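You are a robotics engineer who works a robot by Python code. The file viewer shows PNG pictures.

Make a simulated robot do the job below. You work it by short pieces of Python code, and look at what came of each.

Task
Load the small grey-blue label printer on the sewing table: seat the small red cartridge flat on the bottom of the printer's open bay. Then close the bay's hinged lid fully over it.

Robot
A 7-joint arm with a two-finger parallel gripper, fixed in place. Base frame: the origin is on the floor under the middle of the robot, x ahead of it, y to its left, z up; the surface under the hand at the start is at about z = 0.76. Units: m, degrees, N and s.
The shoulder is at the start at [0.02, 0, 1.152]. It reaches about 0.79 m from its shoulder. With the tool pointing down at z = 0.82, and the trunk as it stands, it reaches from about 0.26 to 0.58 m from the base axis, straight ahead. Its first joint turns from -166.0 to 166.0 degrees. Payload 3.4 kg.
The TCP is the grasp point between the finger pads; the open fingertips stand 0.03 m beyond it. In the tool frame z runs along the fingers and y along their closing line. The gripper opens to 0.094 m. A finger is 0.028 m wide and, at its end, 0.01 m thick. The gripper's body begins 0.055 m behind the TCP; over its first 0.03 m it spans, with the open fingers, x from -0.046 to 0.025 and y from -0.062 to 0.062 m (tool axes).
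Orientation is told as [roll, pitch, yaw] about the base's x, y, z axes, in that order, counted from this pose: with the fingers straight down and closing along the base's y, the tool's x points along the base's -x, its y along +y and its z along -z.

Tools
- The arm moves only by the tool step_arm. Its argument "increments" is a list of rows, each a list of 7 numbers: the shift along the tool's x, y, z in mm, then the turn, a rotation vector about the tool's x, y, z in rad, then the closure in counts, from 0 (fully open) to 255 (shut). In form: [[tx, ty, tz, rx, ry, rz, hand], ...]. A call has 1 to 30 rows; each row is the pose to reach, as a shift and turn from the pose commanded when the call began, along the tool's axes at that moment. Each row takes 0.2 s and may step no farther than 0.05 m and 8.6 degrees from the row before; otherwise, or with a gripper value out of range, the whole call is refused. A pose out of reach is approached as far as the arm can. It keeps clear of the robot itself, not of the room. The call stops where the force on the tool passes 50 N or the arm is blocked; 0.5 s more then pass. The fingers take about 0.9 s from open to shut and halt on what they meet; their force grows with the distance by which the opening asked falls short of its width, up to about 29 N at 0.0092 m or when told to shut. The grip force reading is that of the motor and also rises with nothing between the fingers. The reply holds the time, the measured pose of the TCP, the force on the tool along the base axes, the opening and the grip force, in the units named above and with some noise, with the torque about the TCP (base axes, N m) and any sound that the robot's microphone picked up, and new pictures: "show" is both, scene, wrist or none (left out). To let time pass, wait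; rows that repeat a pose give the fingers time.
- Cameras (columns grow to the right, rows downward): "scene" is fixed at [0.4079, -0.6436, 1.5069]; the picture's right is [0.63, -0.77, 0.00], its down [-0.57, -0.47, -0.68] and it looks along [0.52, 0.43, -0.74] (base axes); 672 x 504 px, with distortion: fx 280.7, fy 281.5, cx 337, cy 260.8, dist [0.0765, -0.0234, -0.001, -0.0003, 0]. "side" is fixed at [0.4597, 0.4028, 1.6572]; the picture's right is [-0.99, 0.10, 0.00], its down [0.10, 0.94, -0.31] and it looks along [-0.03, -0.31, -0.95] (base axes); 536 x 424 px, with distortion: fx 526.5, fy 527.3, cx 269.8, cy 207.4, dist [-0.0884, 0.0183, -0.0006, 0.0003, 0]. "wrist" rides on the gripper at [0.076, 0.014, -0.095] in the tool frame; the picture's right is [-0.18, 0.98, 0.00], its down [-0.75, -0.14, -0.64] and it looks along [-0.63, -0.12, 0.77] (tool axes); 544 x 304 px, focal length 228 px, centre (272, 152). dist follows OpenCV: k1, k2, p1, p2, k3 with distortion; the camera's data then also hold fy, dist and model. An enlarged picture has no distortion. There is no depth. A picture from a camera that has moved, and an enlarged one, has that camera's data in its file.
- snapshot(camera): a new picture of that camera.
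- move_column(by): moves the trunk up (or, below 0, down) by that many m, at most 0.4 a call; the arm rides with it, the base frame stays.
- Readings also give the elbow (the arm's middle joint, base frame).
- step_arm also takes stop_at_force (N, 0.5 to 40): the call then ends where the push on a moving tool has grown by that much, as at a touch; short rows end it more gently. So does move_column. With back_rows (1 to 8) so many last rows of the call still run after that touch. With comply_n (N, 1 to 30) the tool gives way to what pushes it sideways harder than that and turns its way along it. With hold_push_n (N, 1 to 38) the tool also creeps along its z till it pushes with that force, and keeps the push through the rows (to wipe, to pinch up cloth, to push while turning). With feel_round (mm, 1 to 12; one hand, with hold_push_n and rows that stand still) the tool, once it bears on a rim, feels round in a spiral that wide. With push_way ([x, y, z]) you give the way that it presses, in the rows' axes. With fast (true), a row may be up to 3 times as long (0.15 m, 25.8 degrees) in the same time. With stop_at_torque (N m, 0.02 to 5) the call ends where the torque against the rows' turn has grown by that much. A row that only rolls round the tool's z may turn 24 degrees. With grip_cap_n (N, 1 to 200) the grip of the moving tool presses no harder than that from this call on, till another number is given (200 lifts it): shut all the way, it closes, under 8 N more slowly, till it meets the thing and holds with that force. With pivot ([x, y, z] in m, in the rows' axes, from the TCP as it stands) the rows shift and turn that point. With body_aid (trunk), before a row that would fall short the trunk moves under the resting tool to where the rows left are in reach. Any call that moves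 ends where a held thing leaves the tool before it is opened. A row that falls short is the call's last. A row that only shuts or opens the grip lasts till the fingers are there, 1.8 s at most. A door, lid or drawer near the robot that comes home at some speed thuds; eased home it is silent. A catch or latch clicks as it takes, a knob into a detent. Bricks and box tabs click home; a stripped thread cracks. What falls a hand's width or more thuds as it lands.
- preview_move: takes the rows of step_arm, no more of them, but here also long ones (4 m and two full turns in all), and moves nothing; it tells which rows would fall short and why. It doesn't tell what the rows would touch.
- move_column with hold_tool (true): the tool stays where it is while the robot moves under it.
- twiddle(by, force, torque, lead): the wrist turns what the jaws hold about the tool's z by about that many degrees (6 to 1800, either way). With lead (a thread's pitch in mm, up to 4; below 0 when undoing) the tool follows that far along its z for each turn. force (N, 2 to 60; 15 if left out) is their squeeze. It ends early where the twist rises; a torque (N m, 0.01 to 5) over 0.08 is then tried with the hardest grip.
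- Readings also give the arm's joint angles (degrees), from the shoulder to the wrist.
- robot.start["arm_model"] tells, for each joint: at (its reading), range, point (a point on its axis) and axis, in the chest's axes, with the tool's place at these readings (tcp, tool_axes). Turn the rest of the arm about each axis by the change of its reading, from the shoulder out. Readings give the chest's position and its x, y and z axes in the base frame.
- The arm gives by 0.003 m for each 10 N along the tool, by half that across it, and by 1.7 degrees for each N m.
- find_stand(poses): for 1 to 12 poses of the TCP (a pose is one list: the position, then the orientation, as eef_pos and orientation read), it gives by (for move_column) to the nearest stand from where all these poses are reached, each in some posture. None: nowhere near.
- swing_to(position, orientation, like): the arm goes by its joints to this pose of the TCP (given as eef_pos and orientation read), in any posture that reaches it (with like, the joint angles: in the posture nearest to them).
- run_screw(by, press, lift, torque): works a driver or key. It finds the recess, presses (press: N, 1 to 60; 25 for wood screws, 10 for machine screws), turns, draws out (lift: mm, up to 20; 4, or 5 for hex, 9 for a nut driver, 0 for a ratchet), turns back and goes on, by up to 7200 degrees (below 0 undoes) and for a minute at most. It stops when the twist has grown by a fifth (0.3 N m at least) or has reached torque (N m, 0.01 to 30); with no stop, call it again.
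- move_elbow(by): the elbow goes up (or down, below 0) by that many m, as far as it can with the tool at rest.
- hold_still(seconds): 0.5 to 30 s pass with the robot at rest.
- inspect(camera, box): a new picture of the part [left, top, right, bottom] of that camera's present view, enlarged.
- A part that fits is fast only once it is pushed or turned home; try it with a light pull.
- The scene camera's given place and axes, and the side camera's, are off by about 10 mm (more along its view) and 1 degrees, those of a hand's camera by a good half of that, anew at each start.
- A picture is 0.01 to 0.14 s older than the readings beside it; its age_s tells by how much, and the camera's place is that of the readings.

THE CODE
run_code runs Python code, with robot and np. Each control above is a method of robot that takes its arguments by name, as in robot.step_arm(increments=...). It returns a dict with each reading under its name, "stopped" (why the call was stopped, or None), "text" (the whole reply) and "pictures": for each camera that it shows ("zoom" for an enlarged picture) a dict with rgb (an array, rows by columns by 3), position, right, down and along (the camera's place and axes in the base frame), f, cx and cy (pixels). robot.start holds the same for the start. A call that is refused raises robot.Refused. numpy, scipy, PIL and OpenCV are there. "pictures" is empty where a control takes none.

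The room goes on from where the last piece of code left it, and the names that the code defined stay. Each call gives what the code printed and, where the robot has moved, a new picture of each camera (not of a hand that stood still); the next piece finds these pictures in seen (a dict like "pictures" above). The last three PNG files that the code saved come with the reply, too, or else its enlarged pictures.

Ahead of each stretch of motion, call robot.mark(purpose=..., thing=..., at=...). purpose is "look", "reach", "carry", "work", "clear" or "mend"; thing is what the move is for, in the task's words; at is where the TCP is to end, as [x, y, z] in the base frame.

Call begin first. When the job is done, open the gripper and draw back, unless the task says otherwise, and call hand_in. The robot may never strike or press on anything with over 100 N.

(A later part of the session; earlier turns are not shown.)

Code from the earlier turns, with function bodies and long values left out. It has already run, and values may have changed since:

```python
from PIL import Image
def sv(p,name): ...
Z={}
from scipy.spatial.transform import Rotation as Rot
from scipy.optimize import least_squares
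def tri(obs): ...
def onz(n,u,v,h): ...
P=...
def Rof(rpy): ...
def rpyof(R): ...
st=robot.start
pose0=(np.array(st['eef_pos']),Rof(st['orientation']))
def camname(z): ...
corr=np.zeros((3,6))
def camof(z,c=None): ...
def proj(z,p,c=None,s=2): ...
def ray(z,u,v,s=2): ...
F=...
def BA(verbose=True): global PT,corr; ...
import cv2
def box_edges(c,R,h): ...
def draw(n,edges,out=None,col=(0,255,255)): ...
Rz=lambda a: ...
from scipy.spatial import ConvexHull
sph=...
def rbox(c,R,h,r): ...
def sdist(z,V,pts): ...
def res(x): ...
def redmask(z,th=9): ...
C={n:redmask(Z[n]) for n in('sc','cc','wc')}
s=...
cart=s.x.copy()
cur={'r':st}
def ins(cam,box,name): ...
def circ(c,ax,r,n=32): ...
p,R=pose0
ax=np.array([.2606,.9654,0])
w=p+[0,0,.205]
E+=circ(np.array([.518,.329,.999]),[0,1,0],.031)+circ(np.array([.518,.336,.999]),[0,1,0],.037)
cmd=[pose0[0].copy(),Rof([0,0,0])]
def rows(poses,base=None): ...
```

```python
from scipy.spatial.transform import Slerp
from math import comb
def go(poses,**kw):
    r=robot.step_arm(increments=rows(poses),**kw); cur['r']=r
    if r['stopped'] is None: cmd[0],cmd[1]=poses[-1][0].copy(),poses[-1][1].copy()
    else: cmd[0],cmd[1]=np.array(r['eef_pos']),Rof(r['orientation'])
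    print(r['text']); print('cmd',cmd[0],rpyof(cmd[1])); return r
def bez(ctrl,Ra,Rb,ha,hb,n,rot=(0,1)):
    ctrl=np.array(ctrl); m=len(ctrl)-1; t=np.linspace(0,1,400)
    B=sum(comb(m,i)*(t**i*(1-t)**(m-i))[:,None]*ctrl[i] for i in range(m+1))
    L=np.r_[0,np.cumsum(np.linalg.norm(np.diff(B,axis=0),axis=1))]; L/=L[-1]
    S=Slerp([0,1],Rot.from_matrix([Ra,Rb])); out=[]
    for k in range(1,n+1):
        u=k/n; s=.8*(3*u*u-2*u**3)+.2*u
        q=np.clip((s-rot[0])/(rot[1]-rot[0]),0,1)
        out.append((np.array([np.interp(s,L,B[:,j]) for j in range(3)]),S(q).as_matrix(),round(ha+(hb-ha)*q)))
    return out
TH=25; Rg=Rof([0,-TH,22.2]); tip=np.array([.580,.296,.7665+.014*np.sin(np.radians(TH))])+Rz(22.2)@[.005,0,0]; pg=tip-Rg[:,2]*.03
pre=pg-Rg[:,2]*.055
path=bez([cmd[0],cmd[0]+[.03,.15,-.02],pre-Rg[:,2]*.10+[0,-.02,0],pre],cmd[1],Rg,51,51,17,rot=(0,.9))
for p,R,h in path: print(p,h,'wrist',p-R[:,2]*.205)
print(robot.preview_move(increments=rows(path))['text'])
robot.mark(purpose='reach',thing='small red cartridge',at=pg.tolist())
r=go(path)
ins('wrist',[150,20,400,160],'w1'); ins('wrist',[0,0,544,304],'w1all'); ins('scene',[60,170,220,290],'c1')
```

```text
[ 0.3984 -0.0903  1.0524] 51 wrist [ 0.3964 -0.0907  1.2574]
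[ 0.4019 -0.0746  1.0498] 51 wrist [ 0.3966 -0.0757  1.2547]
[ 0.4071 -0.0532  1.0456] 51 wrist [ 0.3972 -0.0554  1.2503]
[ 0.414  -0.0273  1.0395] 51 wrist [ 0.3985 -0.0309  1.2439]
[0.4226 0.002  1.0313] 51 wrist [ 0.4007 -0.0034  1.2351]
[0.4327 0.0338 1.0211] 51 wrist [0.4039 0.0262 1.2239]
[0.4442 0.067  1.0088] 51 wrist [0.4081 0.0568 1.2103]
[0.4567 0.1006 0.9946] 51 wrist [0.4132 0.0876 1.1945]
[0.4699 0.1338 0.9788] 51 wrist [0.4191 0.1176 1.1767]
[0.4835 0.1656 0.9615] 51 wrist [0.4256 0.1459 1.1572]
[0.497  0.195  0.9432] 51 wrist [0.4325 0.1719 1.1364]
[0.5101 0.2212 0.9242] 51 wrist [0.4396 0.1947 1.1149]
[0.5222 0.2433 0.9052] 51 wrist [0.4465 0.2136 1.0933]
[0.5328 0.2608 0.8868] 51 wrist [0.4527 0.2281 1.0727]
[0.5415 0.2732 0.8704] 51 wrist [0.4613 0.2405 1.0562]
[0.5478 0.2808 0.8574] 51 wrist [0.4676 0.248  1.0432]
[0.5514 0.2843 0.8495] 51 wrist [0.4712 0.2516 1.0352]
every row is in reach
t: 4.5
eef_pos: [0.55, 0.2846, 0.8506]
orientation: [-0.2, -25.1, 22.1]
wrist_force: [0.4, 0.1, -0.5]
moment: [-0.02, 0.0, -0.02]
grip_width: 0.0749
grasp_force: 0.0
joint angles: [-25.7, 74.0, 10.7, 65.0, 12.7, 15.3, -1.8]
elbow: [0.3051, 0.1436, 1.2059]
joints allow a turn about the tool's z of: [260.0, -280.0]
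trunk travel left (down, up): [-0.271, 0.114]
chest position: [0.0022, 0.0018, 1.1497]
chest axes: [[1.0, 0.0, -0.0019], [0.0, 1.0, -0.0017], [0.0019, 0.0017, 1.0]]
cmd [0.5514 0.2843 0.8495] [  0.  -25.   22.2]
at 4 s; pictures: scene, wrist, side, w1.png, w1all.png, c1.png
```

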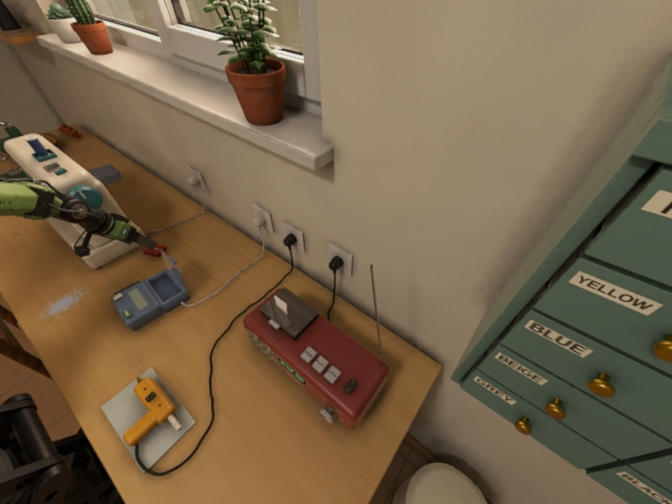

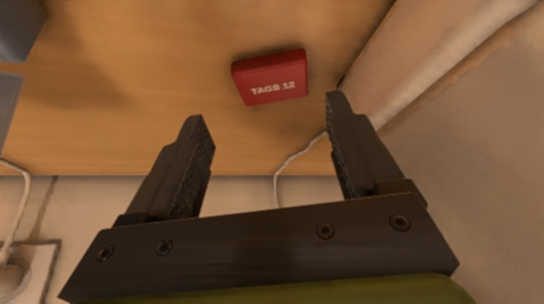

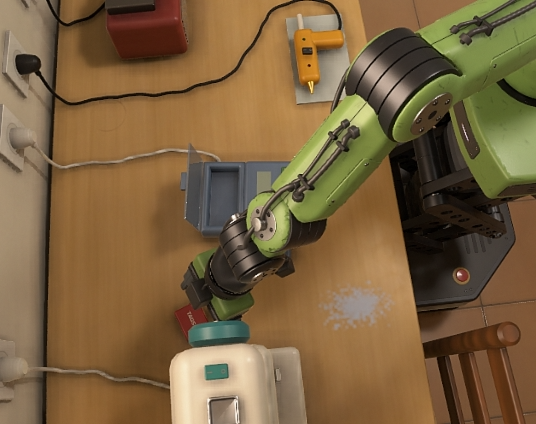

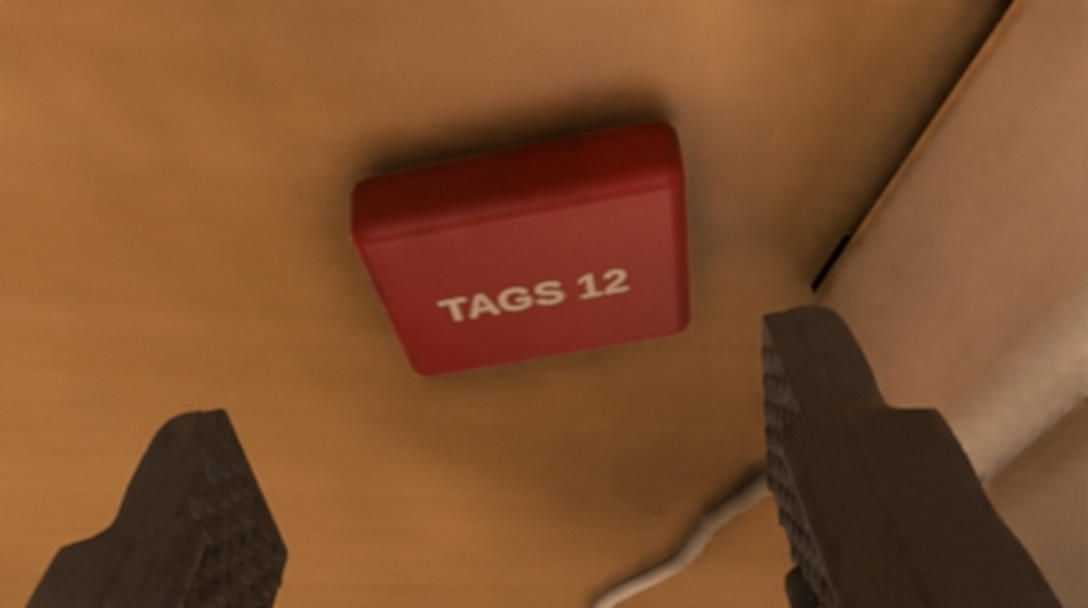

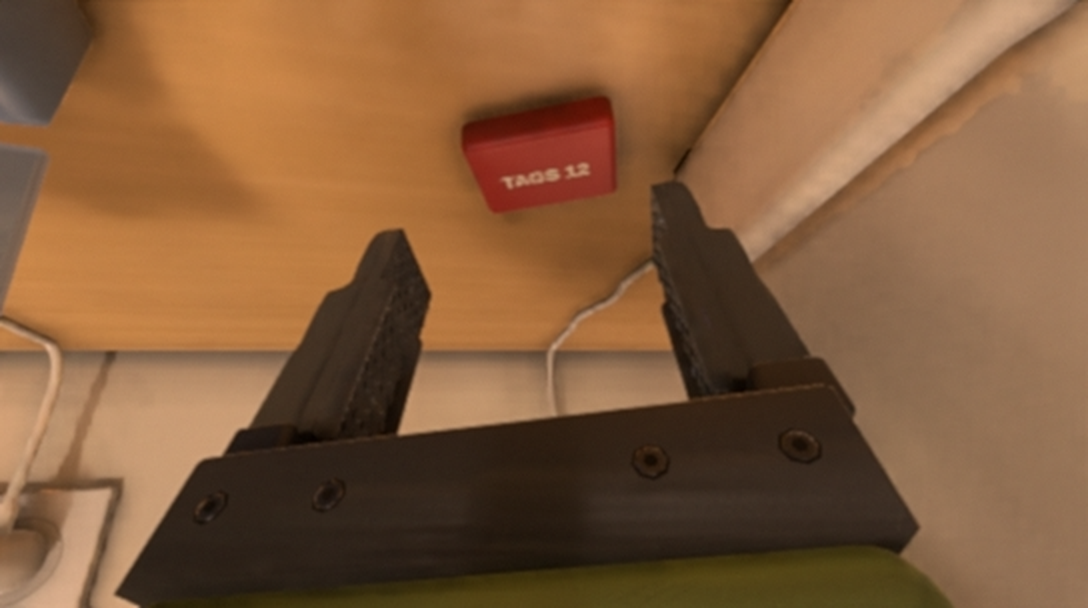

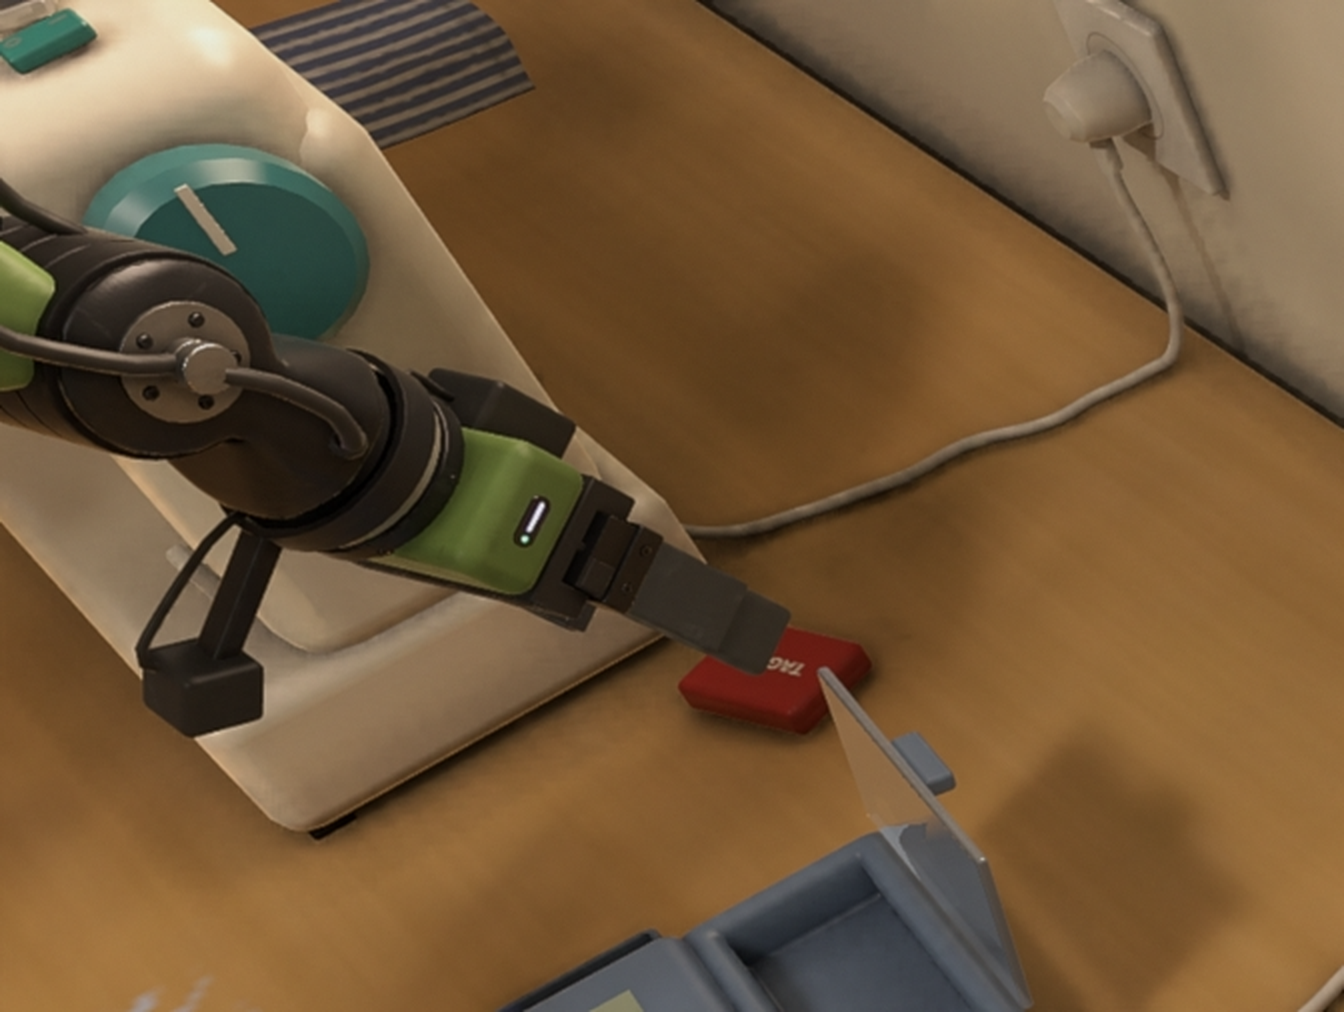

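```python
P['Tfoot'].append(('w1',459,321));P['Tbar'].append(('w1',453,302));P['S'].append(('w1',549,294))
P['lidB+'].append(('w1all',46,151))
P['sock4']=[('w1all',112,487),('sall',-1,297)] if False else P['sock1']; del P['sock4']
F+=[('c1',762,678,[.014,-.0455,.029],.002),('c1',793,610,[-.014,-.0455,.029],.002),
('w1',224,407,[.014,-.0375,.03],.0007),('w1',288,553,[-.014,-.0375,.03],.0007),('w1',762,315,[.014,.0375,.03],.0007)]
BA()
def redmask(z,ratio=2.9):
    a=cv2.GaussianBlur(z['rgb'].astype(float),(0,0),.7)
    hsv=cv2.cvtColor(a.astype(np.uint8),cv2.COLOR_RGB2HSV).astype(int); h=(hsv[...,0]+90)%180-90
    m=((np.abs(h)<8)&(hsv[...,1]>110)&(hsv[...,2]>25)).astype(np.uint8)
    m=cv2.morphologyEx(m,cv2.MORPH_OPEN,np.ones((5,5),np.uint8))
    cs,_=cv2.findContours(m,cv2.RETR_EXTERNAL,cv2.CHAIN_APPROX_NONE); return max(cs,key=cv2.contourArea)[:,0,:].astype(float)*2+.5
C['w1']=redmask(Z['w1'])
def res(x):
    r=[]
    for i,(n,pts) in enumerate(C.items()):
        V=rbox(x[:3],Rz(x[3]),x[4:7],x[7]); z=Z[n]
        k=np.linalg.norm(x[:3]-z['position'])/(2*z['f'])*1000
        r+=list(sdist(z,V,pts[::3]+x[8+2*i:10+2*i]/k)*k)
    return np.r_[r,x[8:]*.5]
s=least_squares(res,[.58,.296,.772,21,.02,.028,.007,.002]+[0]*8,x_scale=[.001]*3+[1]+[.001]*4+[1]*8,loss='soft_l1',f_scale=.3)
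print(s.x,np.std(s.fun)); cart=s.x.copy()
E=box_edges(cart[:3],Rz(cart[3]),cart[4:7])
for sg in(-1,1): E+=box_edges(pg+Rg@[0,sg*.0425,.02],Rg,np.array([.014,.005,.01]))
draw('w1',E)
```

```text
lidT+ cc [-0.4 -0.8]
lidB+ sp [-0.2  1.8]
lidB+ cp [ 1.5 -0.7]
lidB+ wp [ 0.8 -0.6]
lidB+ w1all [-1.2 -0.2]
Tbar cc [-0.2 -0.8]
sock1 sall [-1.1 -0.3]
sock1 cpl [-0.9  1.1]
sock3a cpl [0.2 1.5]
sock3a wpl [0.5 1.2]
F sg [ 0.2 -0.7]
F sg [-0.  -0.8]
F cg [-0.5 -1. ]
F cg [-0.5 -1.6]
F wfl [0.2 0. ]
F wfl [0.6 0.9]
F wfr [-0.6  0.5]
F wfr [-0.8 -0.7]
F c1 [-1.1 -0.8]
F c1 [-1.   0.6]
F w1 [ 0.2 -0.6]
F w1 [0.6 0.1]
F w1 [-0.5 -0.5]
[[11.773  -2.4516 24.3731]
 [ 4.5868 -1.7248  0.3213]
 [ 2.7796 -1.8749 -0.2927]] [[ 0.0111  0.2315  0.1953]
 [-0.4271 -0.6734 -0.3422]
 [-0.0906  0.5437  0.2051]] 23.000768159587984
A [0.4525 0.0599 0.8063] [0.7 0.5 0.8]
B [0.4289 0.0623 0.8061] [0.7 0.5 0.8]
C [0.4375 0.1466 0.806 ] [0.7 0.6 0.8]
D [0.4612 0.1446 0.806 ] [0.7 0.5 0.8]
O [0.4068 0.1473 0.813 ] [0.6 0.6 0.9]
lidT- [0.5584 0.0276 0.8751] [0.9 0.9 1. ]
lidT+ [0.5715 0.1542 0.8749] [0.9 0.8 1. ]
lidB- [0.546  0.0289 0.8053] [1.2 1.3 1.9]
lidB+ [0.5593 0.1579 0.8038] [0.9 0.8 1. ]
Tfoot [0.5905 0.2895 0.7774] [1.  0.5 0.9]
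Tbar [0.5851 0.2874 0.7772] [1.  0.5 0.9]
S [0.5809 0.3052 0.7771] [1.  0.6 0.9]
green [ 0.3388 -0.2087  0.7969] [1.  0.7 1. ]
red [ 0.3358 -0.149   0.7971] [1.  0.7 1. ]
gO [ 0.3298 -0.1788  0.804 ] [1.  0.8 1. ]
mat1 [ 0.3649 -0.0878  0.7648] [0.9 0.6 1. ]
mat2 [ 0.2511 -0.0883  0.7649] [1.  0.9 1.1]
mat3 [ 0.2517 -0.2858  0.7648] [1.3 1.  1.1]
mat4 [ 0.3656 -0.2857  0.7647] [1.3 0.9 1.1]
wheelmark [0.5186 0.3325 1.0295] [1.2 1.3 1.1]
sock1 [ 0.844  -0.1782  0.9438] [1.6 1.7 1.6]
sock2 [ 0.8444 -0.0385  0.9439] [1.5 1.6 1.6]
sock3a [0.8427 0.3196 0.9437] [2.3 2.2 1.6]
sock3b [0.8424 0.3205 0.8613] [2.6 2.5 2.1]
[ 0.5805  0.3012  0.772  22.4824  0.022   0.0285  0.0076  0.004   1.4925
 -1.0363 -1.3227 -0.5254 -0.439   1.6025 -0.7669  1.3914] 0.9185608321804204
at 4 s; pictures: w1_o.png
```

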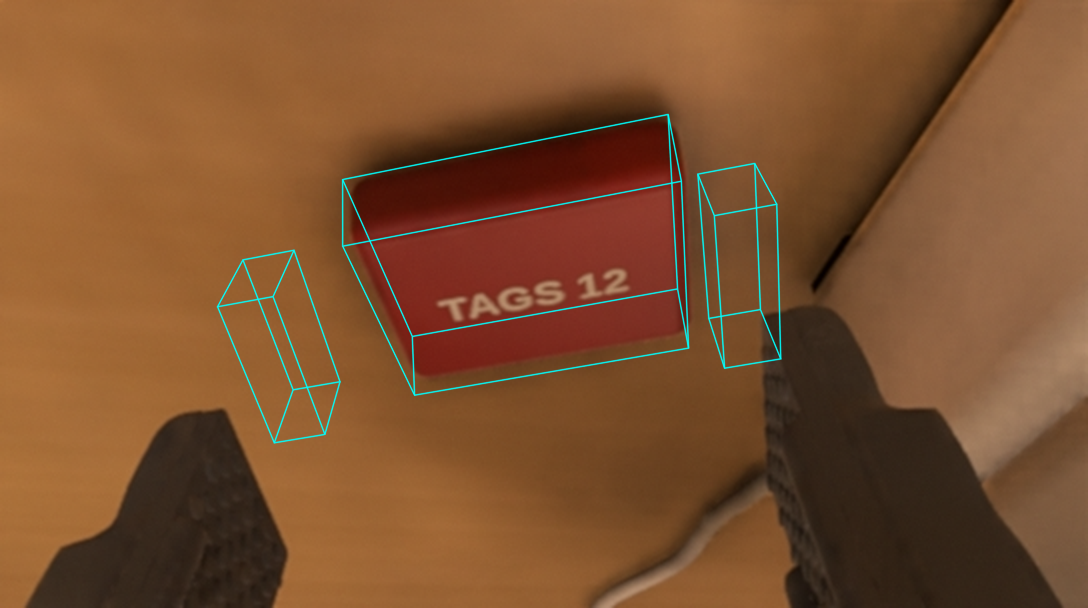

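```python
P['lidB+']=P['lidB+'][:3]
BA(False); print({k:PT[k] for k in('A','C','mat1','Tfoot','S','lidT+')})
C={'w1':np.array([(375,177),(500,151),(650,122),(352,200),(352,230),(374,285),(408,362),(435,376),(550,354),(675,333),(690,310),(687,200),(681,145)],float),
'sc':np.array([(320,368),(430,309),(545,249),(592,268),(650,387),(700,490),(304,415),(380,578),(455,738)],float),
'cc':np.array([(505,404),(575,420),(648,438),(659,446),(669,463),(660,486),(595,553),(565,567),(490,549),(420,531),(408,521),(398,505),(402,490),(440,452),(485,409)],float),
'wc':np.array([(495,285),(670,207),(845,130),(872,129),(915,150),(923,170),(913,335),(895,353),(720,425),(550,494),(520,491),(490,472),(481,450),(475,310)],float)}
def sdist(z,V,pts):
    H=ConvexHull(proj(z,V)).equations; return (pts@H[:,:2].T+H[:,2]).max(1)
def res(x):
    r=[]
    for i,(n,pts) in enumerate(C.items()):
        V=rbox(x[:3],Rz(x[3]),x[4:7],x[7]); z=Z[n]
        k=np.linalg.norm(x[:3]-z['position'])/(2*z['f'])*1000
        r+=list(sdist(z,V,pts+x[8+2*i:10+2*i]/k)*k)
    return np.r_[r,x[8:]*.5,(x[7]-.0025)*500]
s=least_squares(res,[.58,.30,.772,22,.02,.028,.007,.002]+[0]*8,x_scale=[.001]*3+[1]+[.001]*4+[1]*8,loss='soft_l1',f_scale=.3)
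print(s.x,np.std(s.fun)); cart=s.x.copy()
draw('w1',box_edges(cart[:3],Rz(cart[3]),cart[4:7]))
print('machine base',onz('cm',897,720,.765),onz('cm',600,884,.765),onz('w1',1010,0,.765))
```

```text
{'A': array([0.4523, 0.0598, 0.8068]), 'C': array([0.4372, 0.1463, 0.8065]), 'mat1': array([ 0.365 , -0.0877,  0.7652]), 'Tfoot': array([0.5898, 0.2893, 0.778 ]), 'S': array([0.5802, 0.3049, 0.7778]), 'lidT+': array([0.571 , 0.154 , 0.8753])}
[ 0.5816  0.3031  0.7691 22.5455  0.0219  0.0293  0.0073  0.0026  0.5086
  0.2282 -0.0302  1.2383  0.5095 -0.3648 -0.0808  0.1138] 0.24509194129478595
machine base [0.589  0.3705 0.765 ] [0.4194 0.3704 0.765 ] [0.5209 0.3643 0.765 ]
at 4 s; pictures: w1_o.png
```

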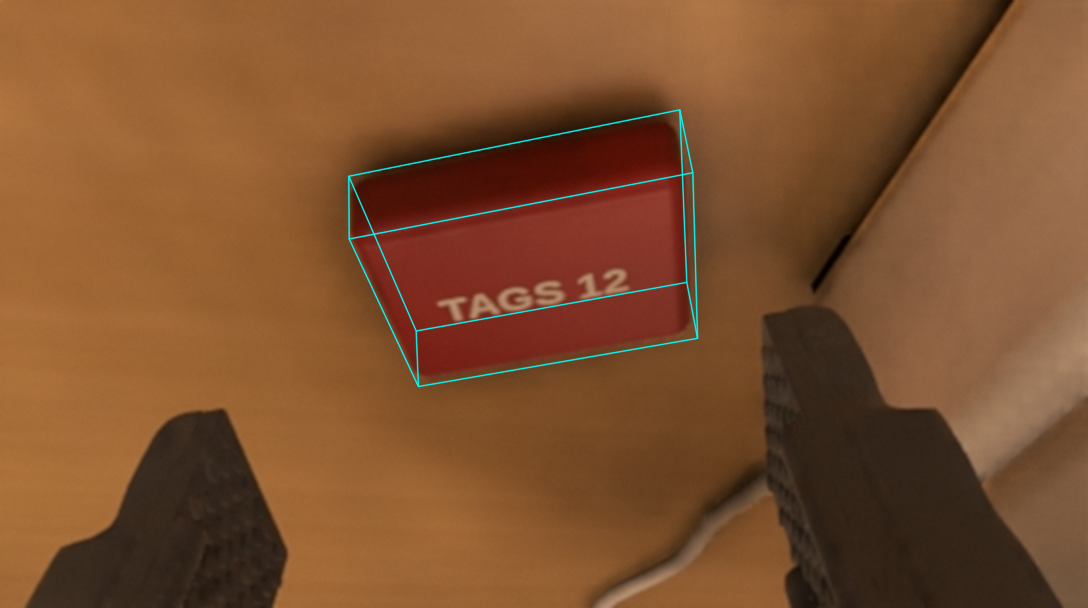

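```python
YG=22.5; Rg=Rof([0,-TH,YG]); tip=np.array([.5816,.3028,.7635+.014*np.sin(np.radians(TH))])+Rz(YG)@[.005,0,0]; pg=tip-Rg[:,2]*.03+[.001,0,-.0005]
path=bez([cmd[0],pg-Rg[:,2]*.03,pg],cmd[1],Rg,51,51,7)
print(robot.preview_move(increments=rows(path))['text'])
robot.mark(purpose='reach',thing='small red cartridge',at=pg.tolist())
r=go(path)
ins('wrist',[150,50,400,190],'w2'); ins('scene',[90,200,210,290],'c2')
draw('w2',box_edges(cart[:3],Rz(cart[3]),cart[4:7]))
```

```text
every row is in reach
t: 6.3
eef_pos: [0.5731, 0.299, 0.7968]
orientation: [-0.2, -24.9, 22.6]
wrist_force: [-0.3, -0.3, -0.2]
moment: [0.0, 0.01, 0.01]
grip_width: 0.0749
grasp_force: 0.0
joint angles: [-28.2, 89.4, 8.4, 39.7, 11.2, 25.1, -3.2]
elbow: [0.3015, 0.157, 1.1212]
joints allow a turn about the tool's z of: [210.0, -230.0]
trunk travel left (down, up): [-0.271, 0.114]
chest position: [0.0023, 0.002, 1.1497]
chest axes: [[1.0, 0.0, -0.002], [0.0, 1.0, -0.0018], [0.002, 0.0018, 1.0]]
cmd [0.5755 0.2999 0.7961] [  0.  -25.   22.5]
at 6 s; pictures: scene, wrist, side, w2.png, c2.png, w2_o.png
```

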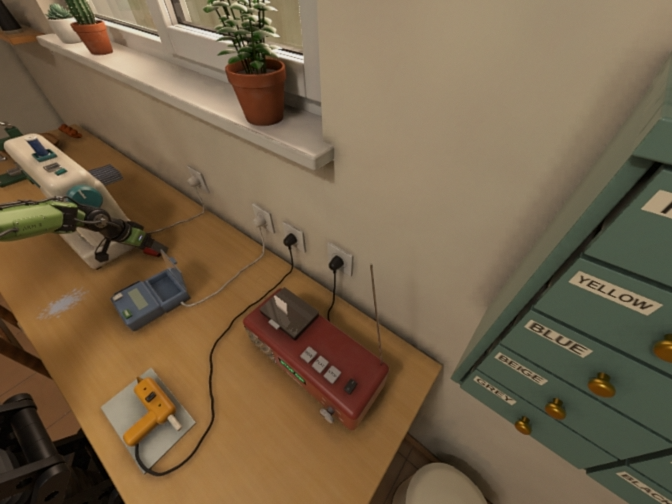

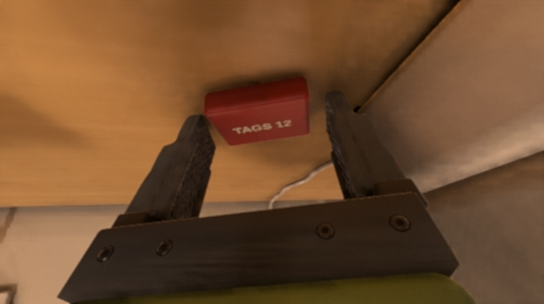

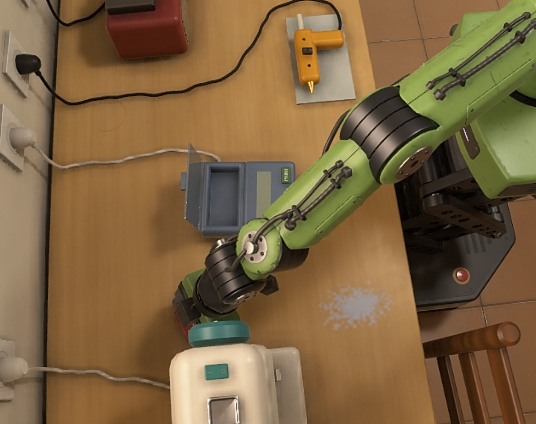

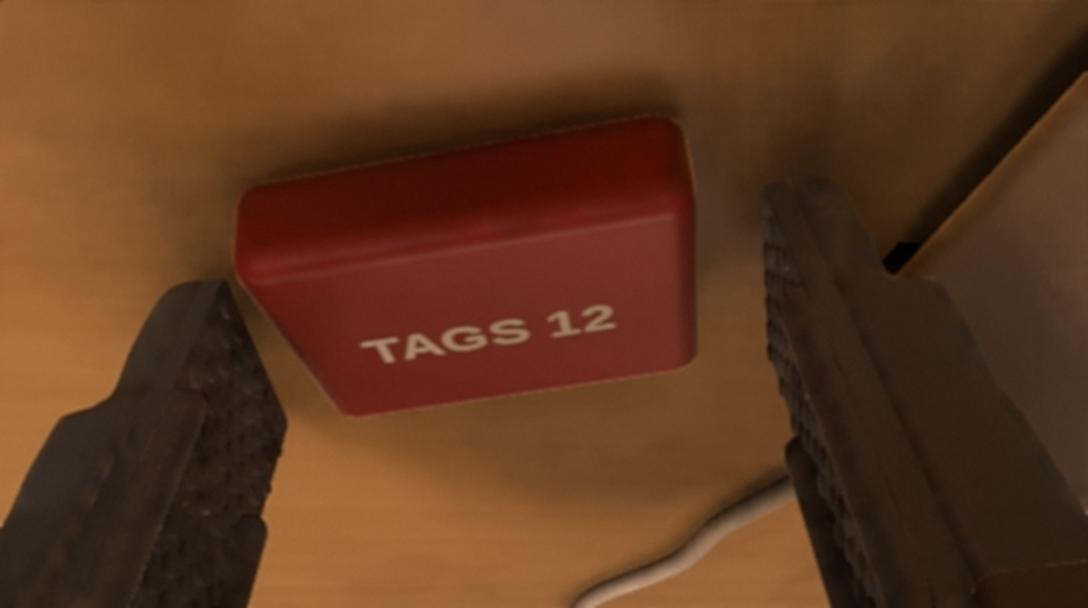

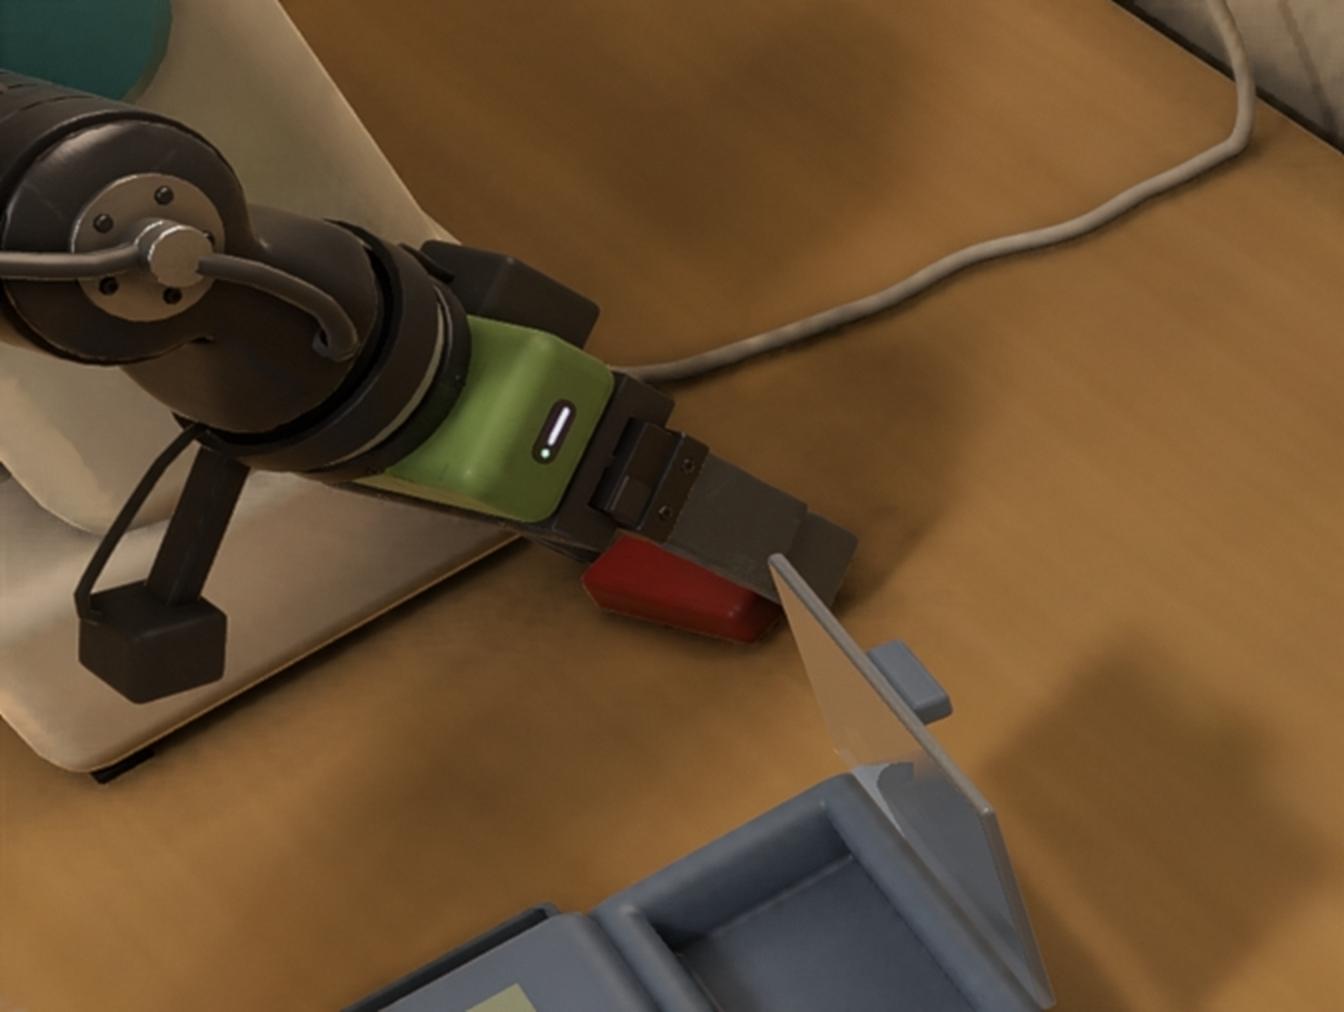

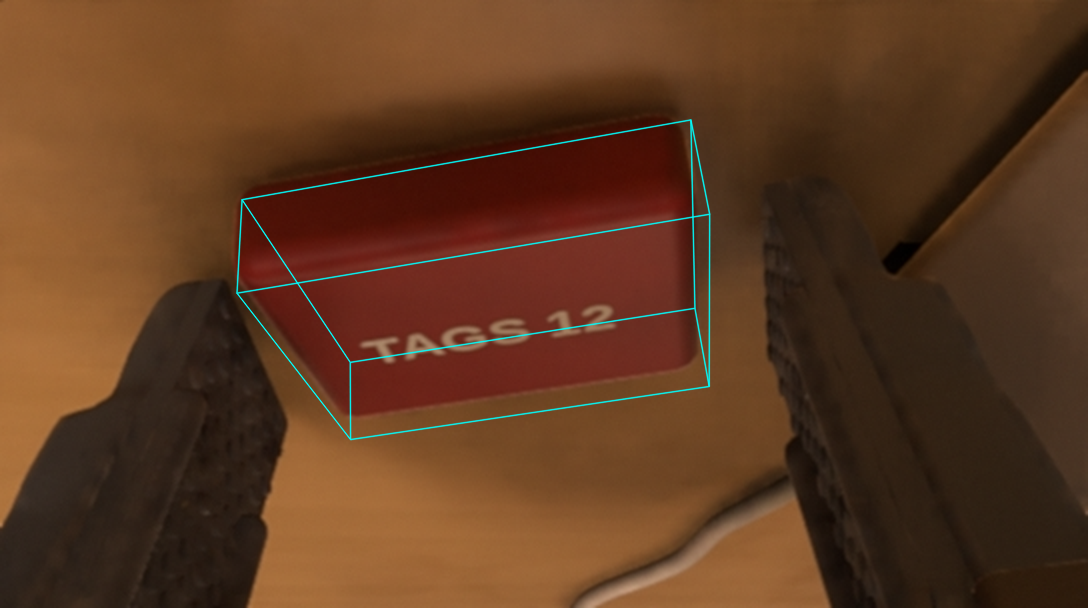

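```python
robot.mark(purpose='reach',thing='small red cartridge',at=pg.tolist())
r=go([(cmd[0],cmd[1],255)],grip_cap_n=20)
ins('wrist',[150,50,400,190],'w3'); ins('scene',[90,200,210,290],'c3')
```

```text
t: 8.0
eef_pos: [0.5732, 0.2993, 0.7967]
orientation: [-0.3, -24.9, 22.6]
wrist_force: [0.0, -0.4, 0.3]
mean force: [-0.08, -0.03, -0.24]
moment: [0.0, -0.02, -0.01]
grip_width: 0.0592
grasp_force: 17.3
joint angles: [-28.3, 89.5, 8.3, 39.6, 11.3, 25.2, -3.2]
elbow: [0.2995, 0.1537, 1.1206]
joints allow a turn about the tool's z of: [210.0, -230.0]
trunk travel left (down, up): [-0.271, 0.114]
chest position: [0.0023, 0.002, 1.1497]
chest axes: [[1.0, 0.0, -0.002], [0.0, 1.0, -0.0018], [0.002, 0.0018, 1.0]]
cmd [0.5755 0.2999 0.7961] [  0.  -25.   22.5]
at 8 s; pictures: scene, wrist, side, w3.png, c3.png
```

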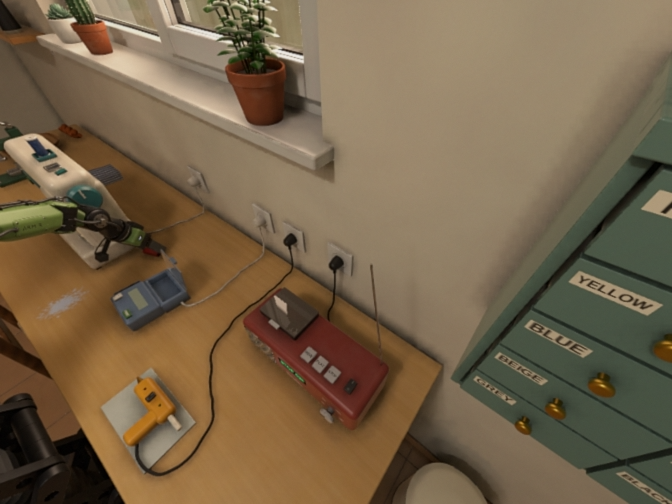

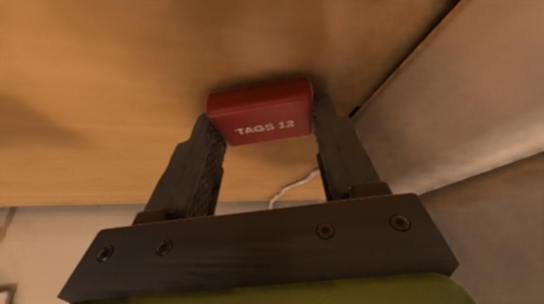

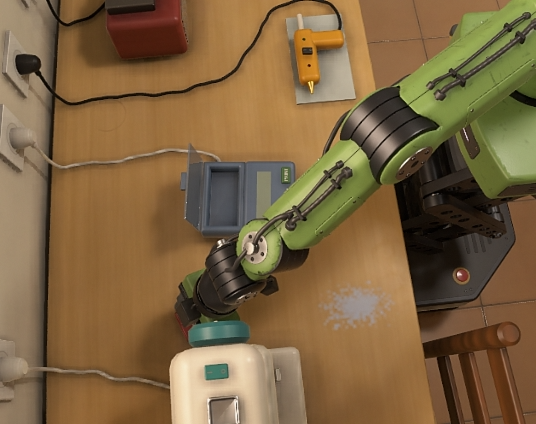

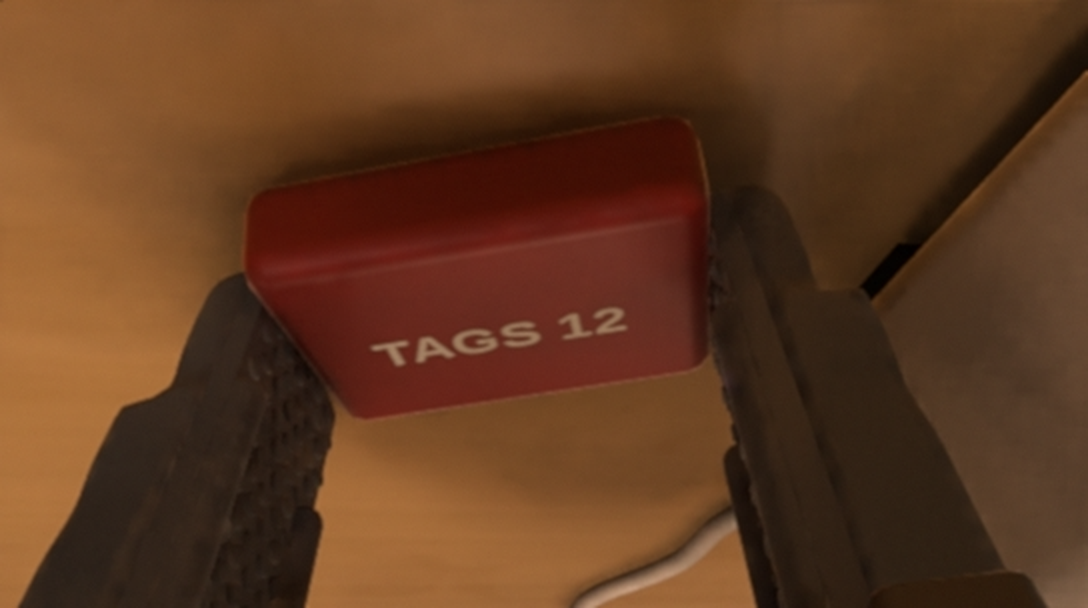

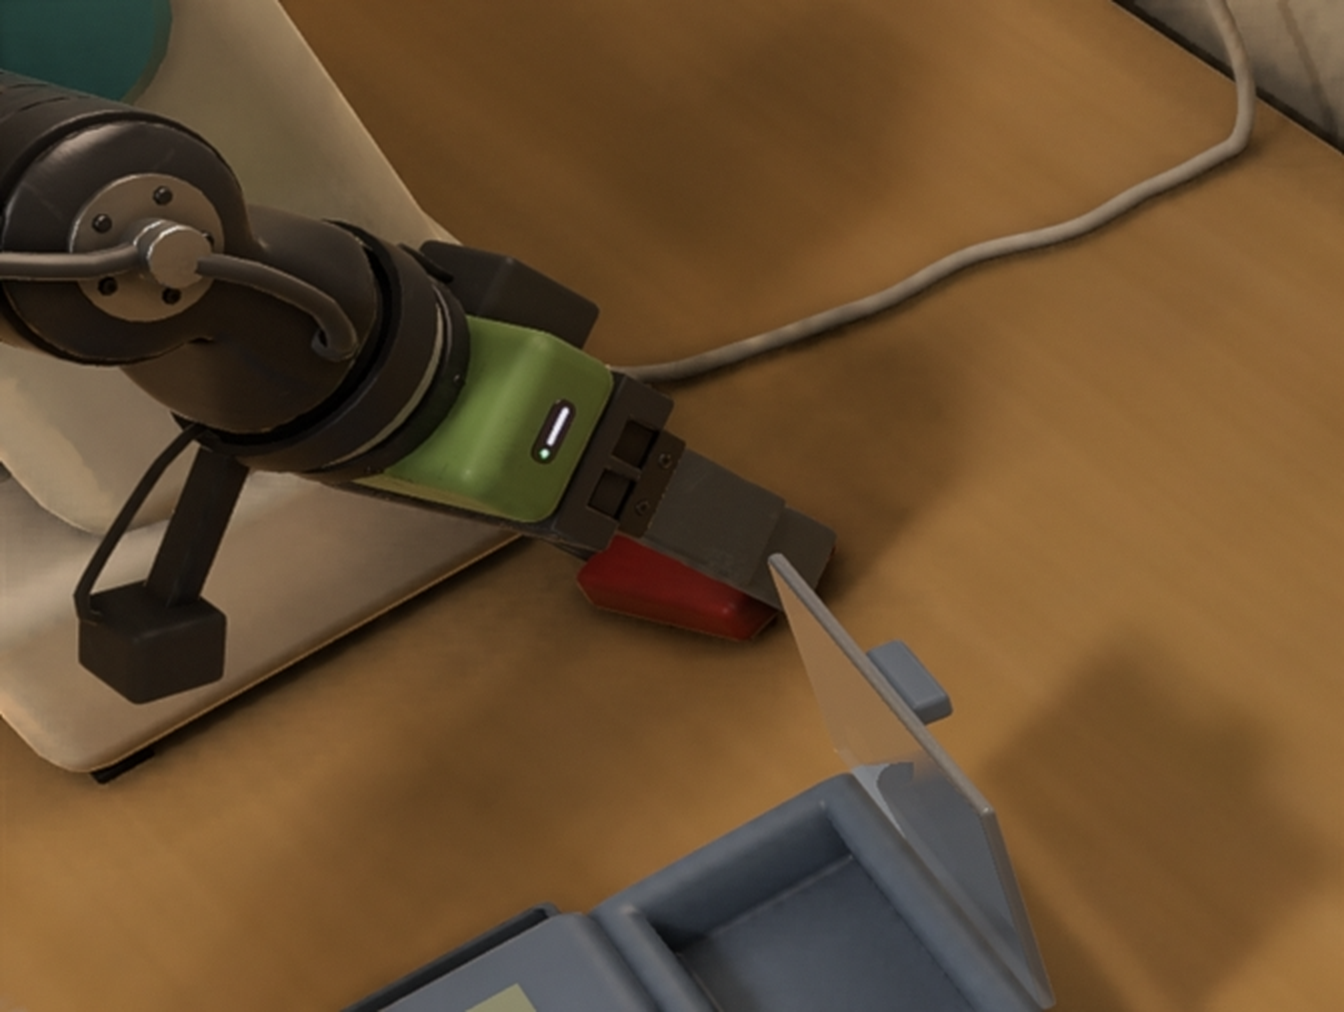

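```python
P['Tfoot'].append(('w2',391,363));P['Tbar'].append(('w2',380,342));P['S'].append(('w2',511,331))
BA(False); print({k:PT[k] for k in('A','C','mat1','Tfoot','S','lidT+','lidT-','lidB+','lidB-')}); print(corr[:,:3]*1000,np.degrees(corr[:,3:]))
w3pts=np.array([(275,186),(470,151),(665,117),(698,140),(706,170),(708,300),(690,369),(540,394),(375,418),(340,402),(300,348),(250,281),(245,255),(247,215)],float)
def fit_inhand(n,pts,x0,fixsize=None):
    z=Z[n]
    def res(x):
        h=x[6:9] if fixsize is None else fixsize
        V=rbox(x[:3],Rot.from_euler('xyz',x[3:6],degrees=True).as_matrix(),h,.0026); k=np.linalg.norm(x[:3]-z['position'])/(2*z['f'])*1000
        return np.r_[sdist(z,V,pts)*k,(x[6:9]-[.0223,.0298,.0074])/[.0004,.0002,.0004]*.2,x[3:5]*.1]
    s=least_squares(res,np.r_[x0,.0223,.0298,.0074],x_scale=[.001]*3+[1]*3+[.001]*3); print(s.x,np.std(s.fun)); return s.x
x=fit_inhand('w3',w3pts,[.5816,.303,.769,0,0,22.5]); p,R=Z['w3']['pose']; cin=R.T@(x[:3]-p); print('in tool',cin,'tip-centre, cart axes',Rz(22.5).T@(p+R[:,2]*.03-x[:3]))
print('printer yaw',np.degrees(np.arctan2(*(PT['A']+PT['B']-PT['C']-PT['D'])[:2]*[1,-1])))
a=tri([('sp',605,234),('cp',750,619)]);b=tri([('sp',388,235),('cp',952,497)]);print(a,b)
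q=np.array([onz('sp',u,v,a[0][2]) for u,v in[(388,235),(605,234),(591,670),(369,670)]]);print(q,q.mean(0),(q-q.mean(0))@Rz(-5.9))
print('floor far+y',tri([('cp',796,313),('wp',597,385)]))
```

```text
{'A': array([0.4518, 0.0598, 0.8059]), 'C': array([0.437 , 0.1466, 0.8056]), 'mat1': array([ 0.3635, -0.0878,  0.765 ]), 'Tfoot': array([0.5904, 0.2892, 0.7762]), 'S': array([0.5808, 0.305 , 0.7758]), 'lidT+': array([0.5714, 0.1538, 0.874 ]), 'lidT-': array([0.5579, 0.0271, 0.8742]), 'lidB+': array([0.5579, 0.156 , 0.8046]), 'lidB-': array([0.5453, 0.0285, 0.8045])}
[[12.4337 -2.9675 24.3575]
 [ 0.9168 -1.5881 -0.0572]
 [ 3.2781 -1.0064 -0.381 ]] [[-0.2177  0.2184  0.4201]
 [-0.4205 -0.4023 -0.2642]
 [ 0.2104  0.3727  0.2728]]
[ 0.5815  0.3039  0.7667 -0.364   0.6923 22.018   0.0224  0.0298  0.0074] 0.0767659200659786
in tool [0.0041 0.0012 0.0311] tip-centre, cart axes [ 0.0032 -0.0012  0.0028]
printer yaw -6.001677918312002
(array([0.4837, 0.0467, 0.7962]), [np.float64(0.4), np.float64(0.4)]) (array([0.534 , 0.0419, 0.796 ]), [np.float64(0.7), np.float64(0.7)])
[[0.5333 0.042  0.7962]
 [0.4833 0.0468 0.7962]
 [0.4948 0.1509 0.7962]
 [0.5441 0.146  0.7962]] [0.5138 0.0964 0.7962] [[ 0.0249 -0.0521  0.    ]
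 [-0.0253 -0.0525 -0.    ]
 [-0.0246  0.0522 -0.    ]
 [ 0.025   0.0524 -0.    ]]
floor far+y (array([0.545 , 0.1494, 0.7763]), [np.float64(0.0), np.float64(0.0)])
at 8 s; pictures: none, as the robot has not moved
```

```python
YP=-5.95; RP=Rz(YP); Rp=Rof([0,-TH,YP]); bay=np.array([.514,.0965,.7765]); cin=np.array([.0041,.0003,.031])
Ry=lambda a:Rot.from_euler('y',a,degrees=True).as_matrix()
hinge=(PT['lidB+']+PT['lidB-'])/2; ltop=(PT['lidT+']+PT['lidT-'])/2
OB={'lid':((hinge+ltop)/2,RP@Ry(10.5),np.array([.002,.064,.036])),
'printer':(bay+RP@[-.047,0,.006],RP,np.array([.083,.063,.024])),
'buttons':(np.array([.407,.108,.81]),RP,np.array([.014,.055,.005])),
'wheel':(np.array([.519,.35,.999]),np.eye(3),np.array([.038,.018,.038])),
'machine':(np.array([.505,.55,.9]),np.eye(3),np.array([.086,.185,.15]))}
def boxpts(c,h,R=np.eye(3),n=5):
    g=np.linspace(-1,1,n); return np.array(c)+(np.array([[a,b,d] for a in g for b in g for d in g])*h)@R.T
def handpts(w,held):
    Q=[boxpts([0,s*(w/2+.005),.02],[.014,.005,.01]) for s in(-1,1)]+[boxpts([0,s*(w/2+.008),-.02],[.014,.008,.033]) for s in(-1,1)]
    Q+=[boxpts([0,0,-.08],[.025,.048,.035]),boxpts([-.035,0,-.09],[.012,.02,.025]),boxpts([0,0,-.18],[.035,.038,.06]),boxpts([.085,.016,-.105],[.022,.022,.022])]
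    if held: Q.append(boxpts(cin,[.0225,.03,.0075],Rp.T@RP))
    return np.vstack(Q)
def clear(path,w,held,skip=()):
    H=handpts(w,held)
    for p,R,h in path:
        W=p+H@R.T; print(p,np.round(rpyof(R)),{k:round(float(np.linalg.norm(np.maximum(np.abs((W-c)@Ro)-hh,0),axis=1).min()*1000)) for k,(c,Ro,hh) in OB.items() if k not in skip})
seat=bay+[0,0,.0074]-Rp@cin
above=seat+[0,0,.038]
path=bez([cmd[0],cmd[0]+[-.025,-.015,.075],above+[-.012,.14,.025],above+[-.003,0,.05],above],cmd[1],Rp,255,255,16,rot=(.1,.75))
clear(path,.06,True); print(robot.preview_move(increments=rows(path))['text'])
```

```text
[0.5736 0.2987 0.8015] [  0. -25.  22.] {'lid': 82, 'printer': 80, 'buttons': 87, 'wheel': 14, 'machine': 17}
[0.5698 0.2962 0.8106] [  0. -25.  22.] {'lid': 81, 'printer': 81, 'buttons': 86, 'wheel': 13, 'machine': 19}
[0.5638 0.2916 0.8224] [  0. -25.  22.] {'lid': 79, 'printer': 83, 'buttons': 86, 'wheel': 17, 'machine': 24}
[0.5556 0.284  0.8354] [  0. -25.  19.] {'lid': 78, 'printer': 84, 'buttons': 89, 'wheel': 16, 'machine': 32}
[0.5456 0.2725 0.8478] [  0. -25.  16.] {'lid': 72, 'printer': 74, 'buttons': 93, 'wheel': 20, 'machine': 43}
[0.5352 0.257  0.8586] [  0. -25.  13.] {'lid': 60, 'printer': 63, 'buttons': 94, 'wheel': 32, 'machine': 59}
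[0.5257 0.2381 0.867 ] [  0. -25.   9.] {'lid': 44, 'printer': 49, 'buttons': 95, 'wheel': 49, 'machine': 79}
[0.5176 0.2169 0.8733] [  0. -25.   5.] {'lid': 30, 'printer': 38, 'buttons': 87, 'wheel': 68, 'machine': 100}
[0.5114 0.1946 0.8775] [  0. -25.   1.] {'lid': 21, 'printer': 34, 'buttons': 77, 'wheel': 90, 'machine': 122}
[0.5071 0.1723 0.8797] [  0. -25.  -3.] {'lid': 24, 'printer': 36, 'buttons': 72, 'wheel': 110, 'machine': 142}
[0.5043 0.1509 0.88  ] [  0. -25.  -6.] {'lid': 26, 'printer': 36, 'buttons': 71, 'wheel': 130, 'machine': 159}
[0.503  0.1314 0.878 ] [  0. -25.  -6.] {'lid': 25, 'printer': 34, 'buttons': 71, 'wheel': 149, 'machine': 179}
[0.5029 0.1148 0.8735] [  0. -25.  -6.] {'lid': 23, 'printer': 30, 'buttons': 71, 'wheel': 166, 'machine': 195}
[0.5035 0.1031 0.8661] [  0. -25.  -6.] {'lid': 19, 'printer': 22, 'buttons': 71, 'wheel': 177, 'machine': 207}
[0.5042 0.0979 0.8574] [  0. -25.  -6.] {'lid': 17, 'printer': 14, 'buttons': 71, 'wheel': 182, 'machine': 212}
[0.5046 0.0972 0.8517] [  0. -25.  -6.] {'lid': 15, 'printer': 8, 'buttons': 70, 'wheel': 183, 'machine': 213}
every row is in reach
at 8 s; pictures: scene, wrist, side
```

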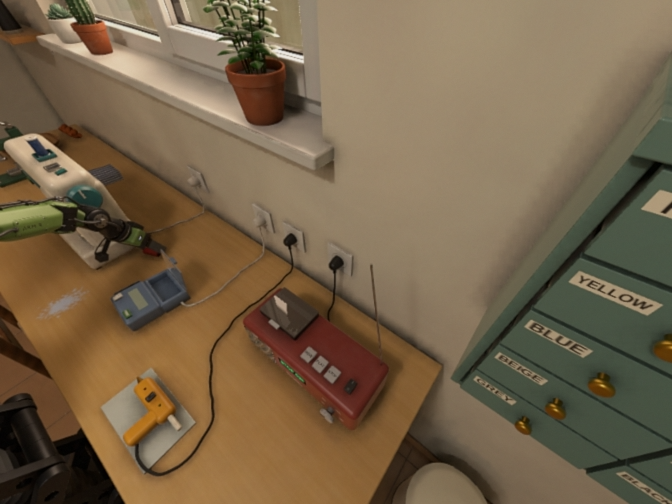

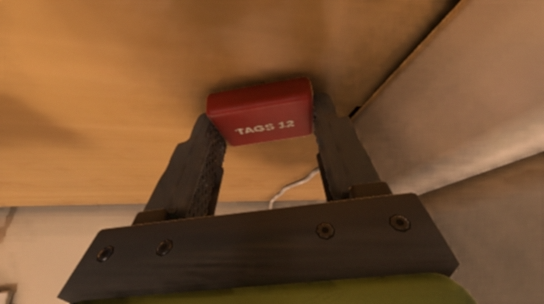

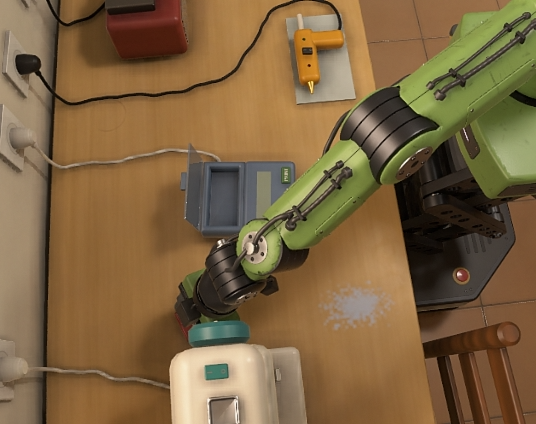

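```python
path=bez([cmd[0],cmd[0]+[-.03,-.028,.07],above+[-.012,.135,.022],above+[-.003,0,.045],above],cmd[1],Rp,255,255,16,rot=(.12,.78))
robot.mark(purpose='carry',thing='small red cartridge',at=seat.tolist())
r=go(path)
ins('wrist',[100,0,440,190],'w4'); ins('scene',[110,245,222,329],'c4'); ins('side',[170,150,290,245],'s4')
```

```text
t: 11.5
eef_pos: [0.5038, 0.0961, 0.8539]
orientation: [0.0, -24.8, -5.8]
wrist_force: [-0.2, 0.0, -0.3]
moment: [0.03, 0.01, -0.02]
grip_width: 0.0592
grasp_force: 17.0
joint angles: [-9.4, 62.0, 11.9, 100.7, 18.4, -6.4, 16.8]
elbow: [0.3158, 0.0566, 1.2726]
joints allow a turn about the tool's z of: [170.0, -210.0]
trunk travel left (down, up): [-0.271, 0.114]
chest position: [0.002, 0.0007, 1.15]
chest axes: [[1.0, 0.0, -0.002], [0.0, 1.0, -0.0011], [0.002, 0.0011, 1.0]]
cmd [0.5046 0.0972 0.8517] [  0.   -25.    -5.95]
at 12 s; pictures: scene, wrist, side, w4.png, c4.png, s4.png
```

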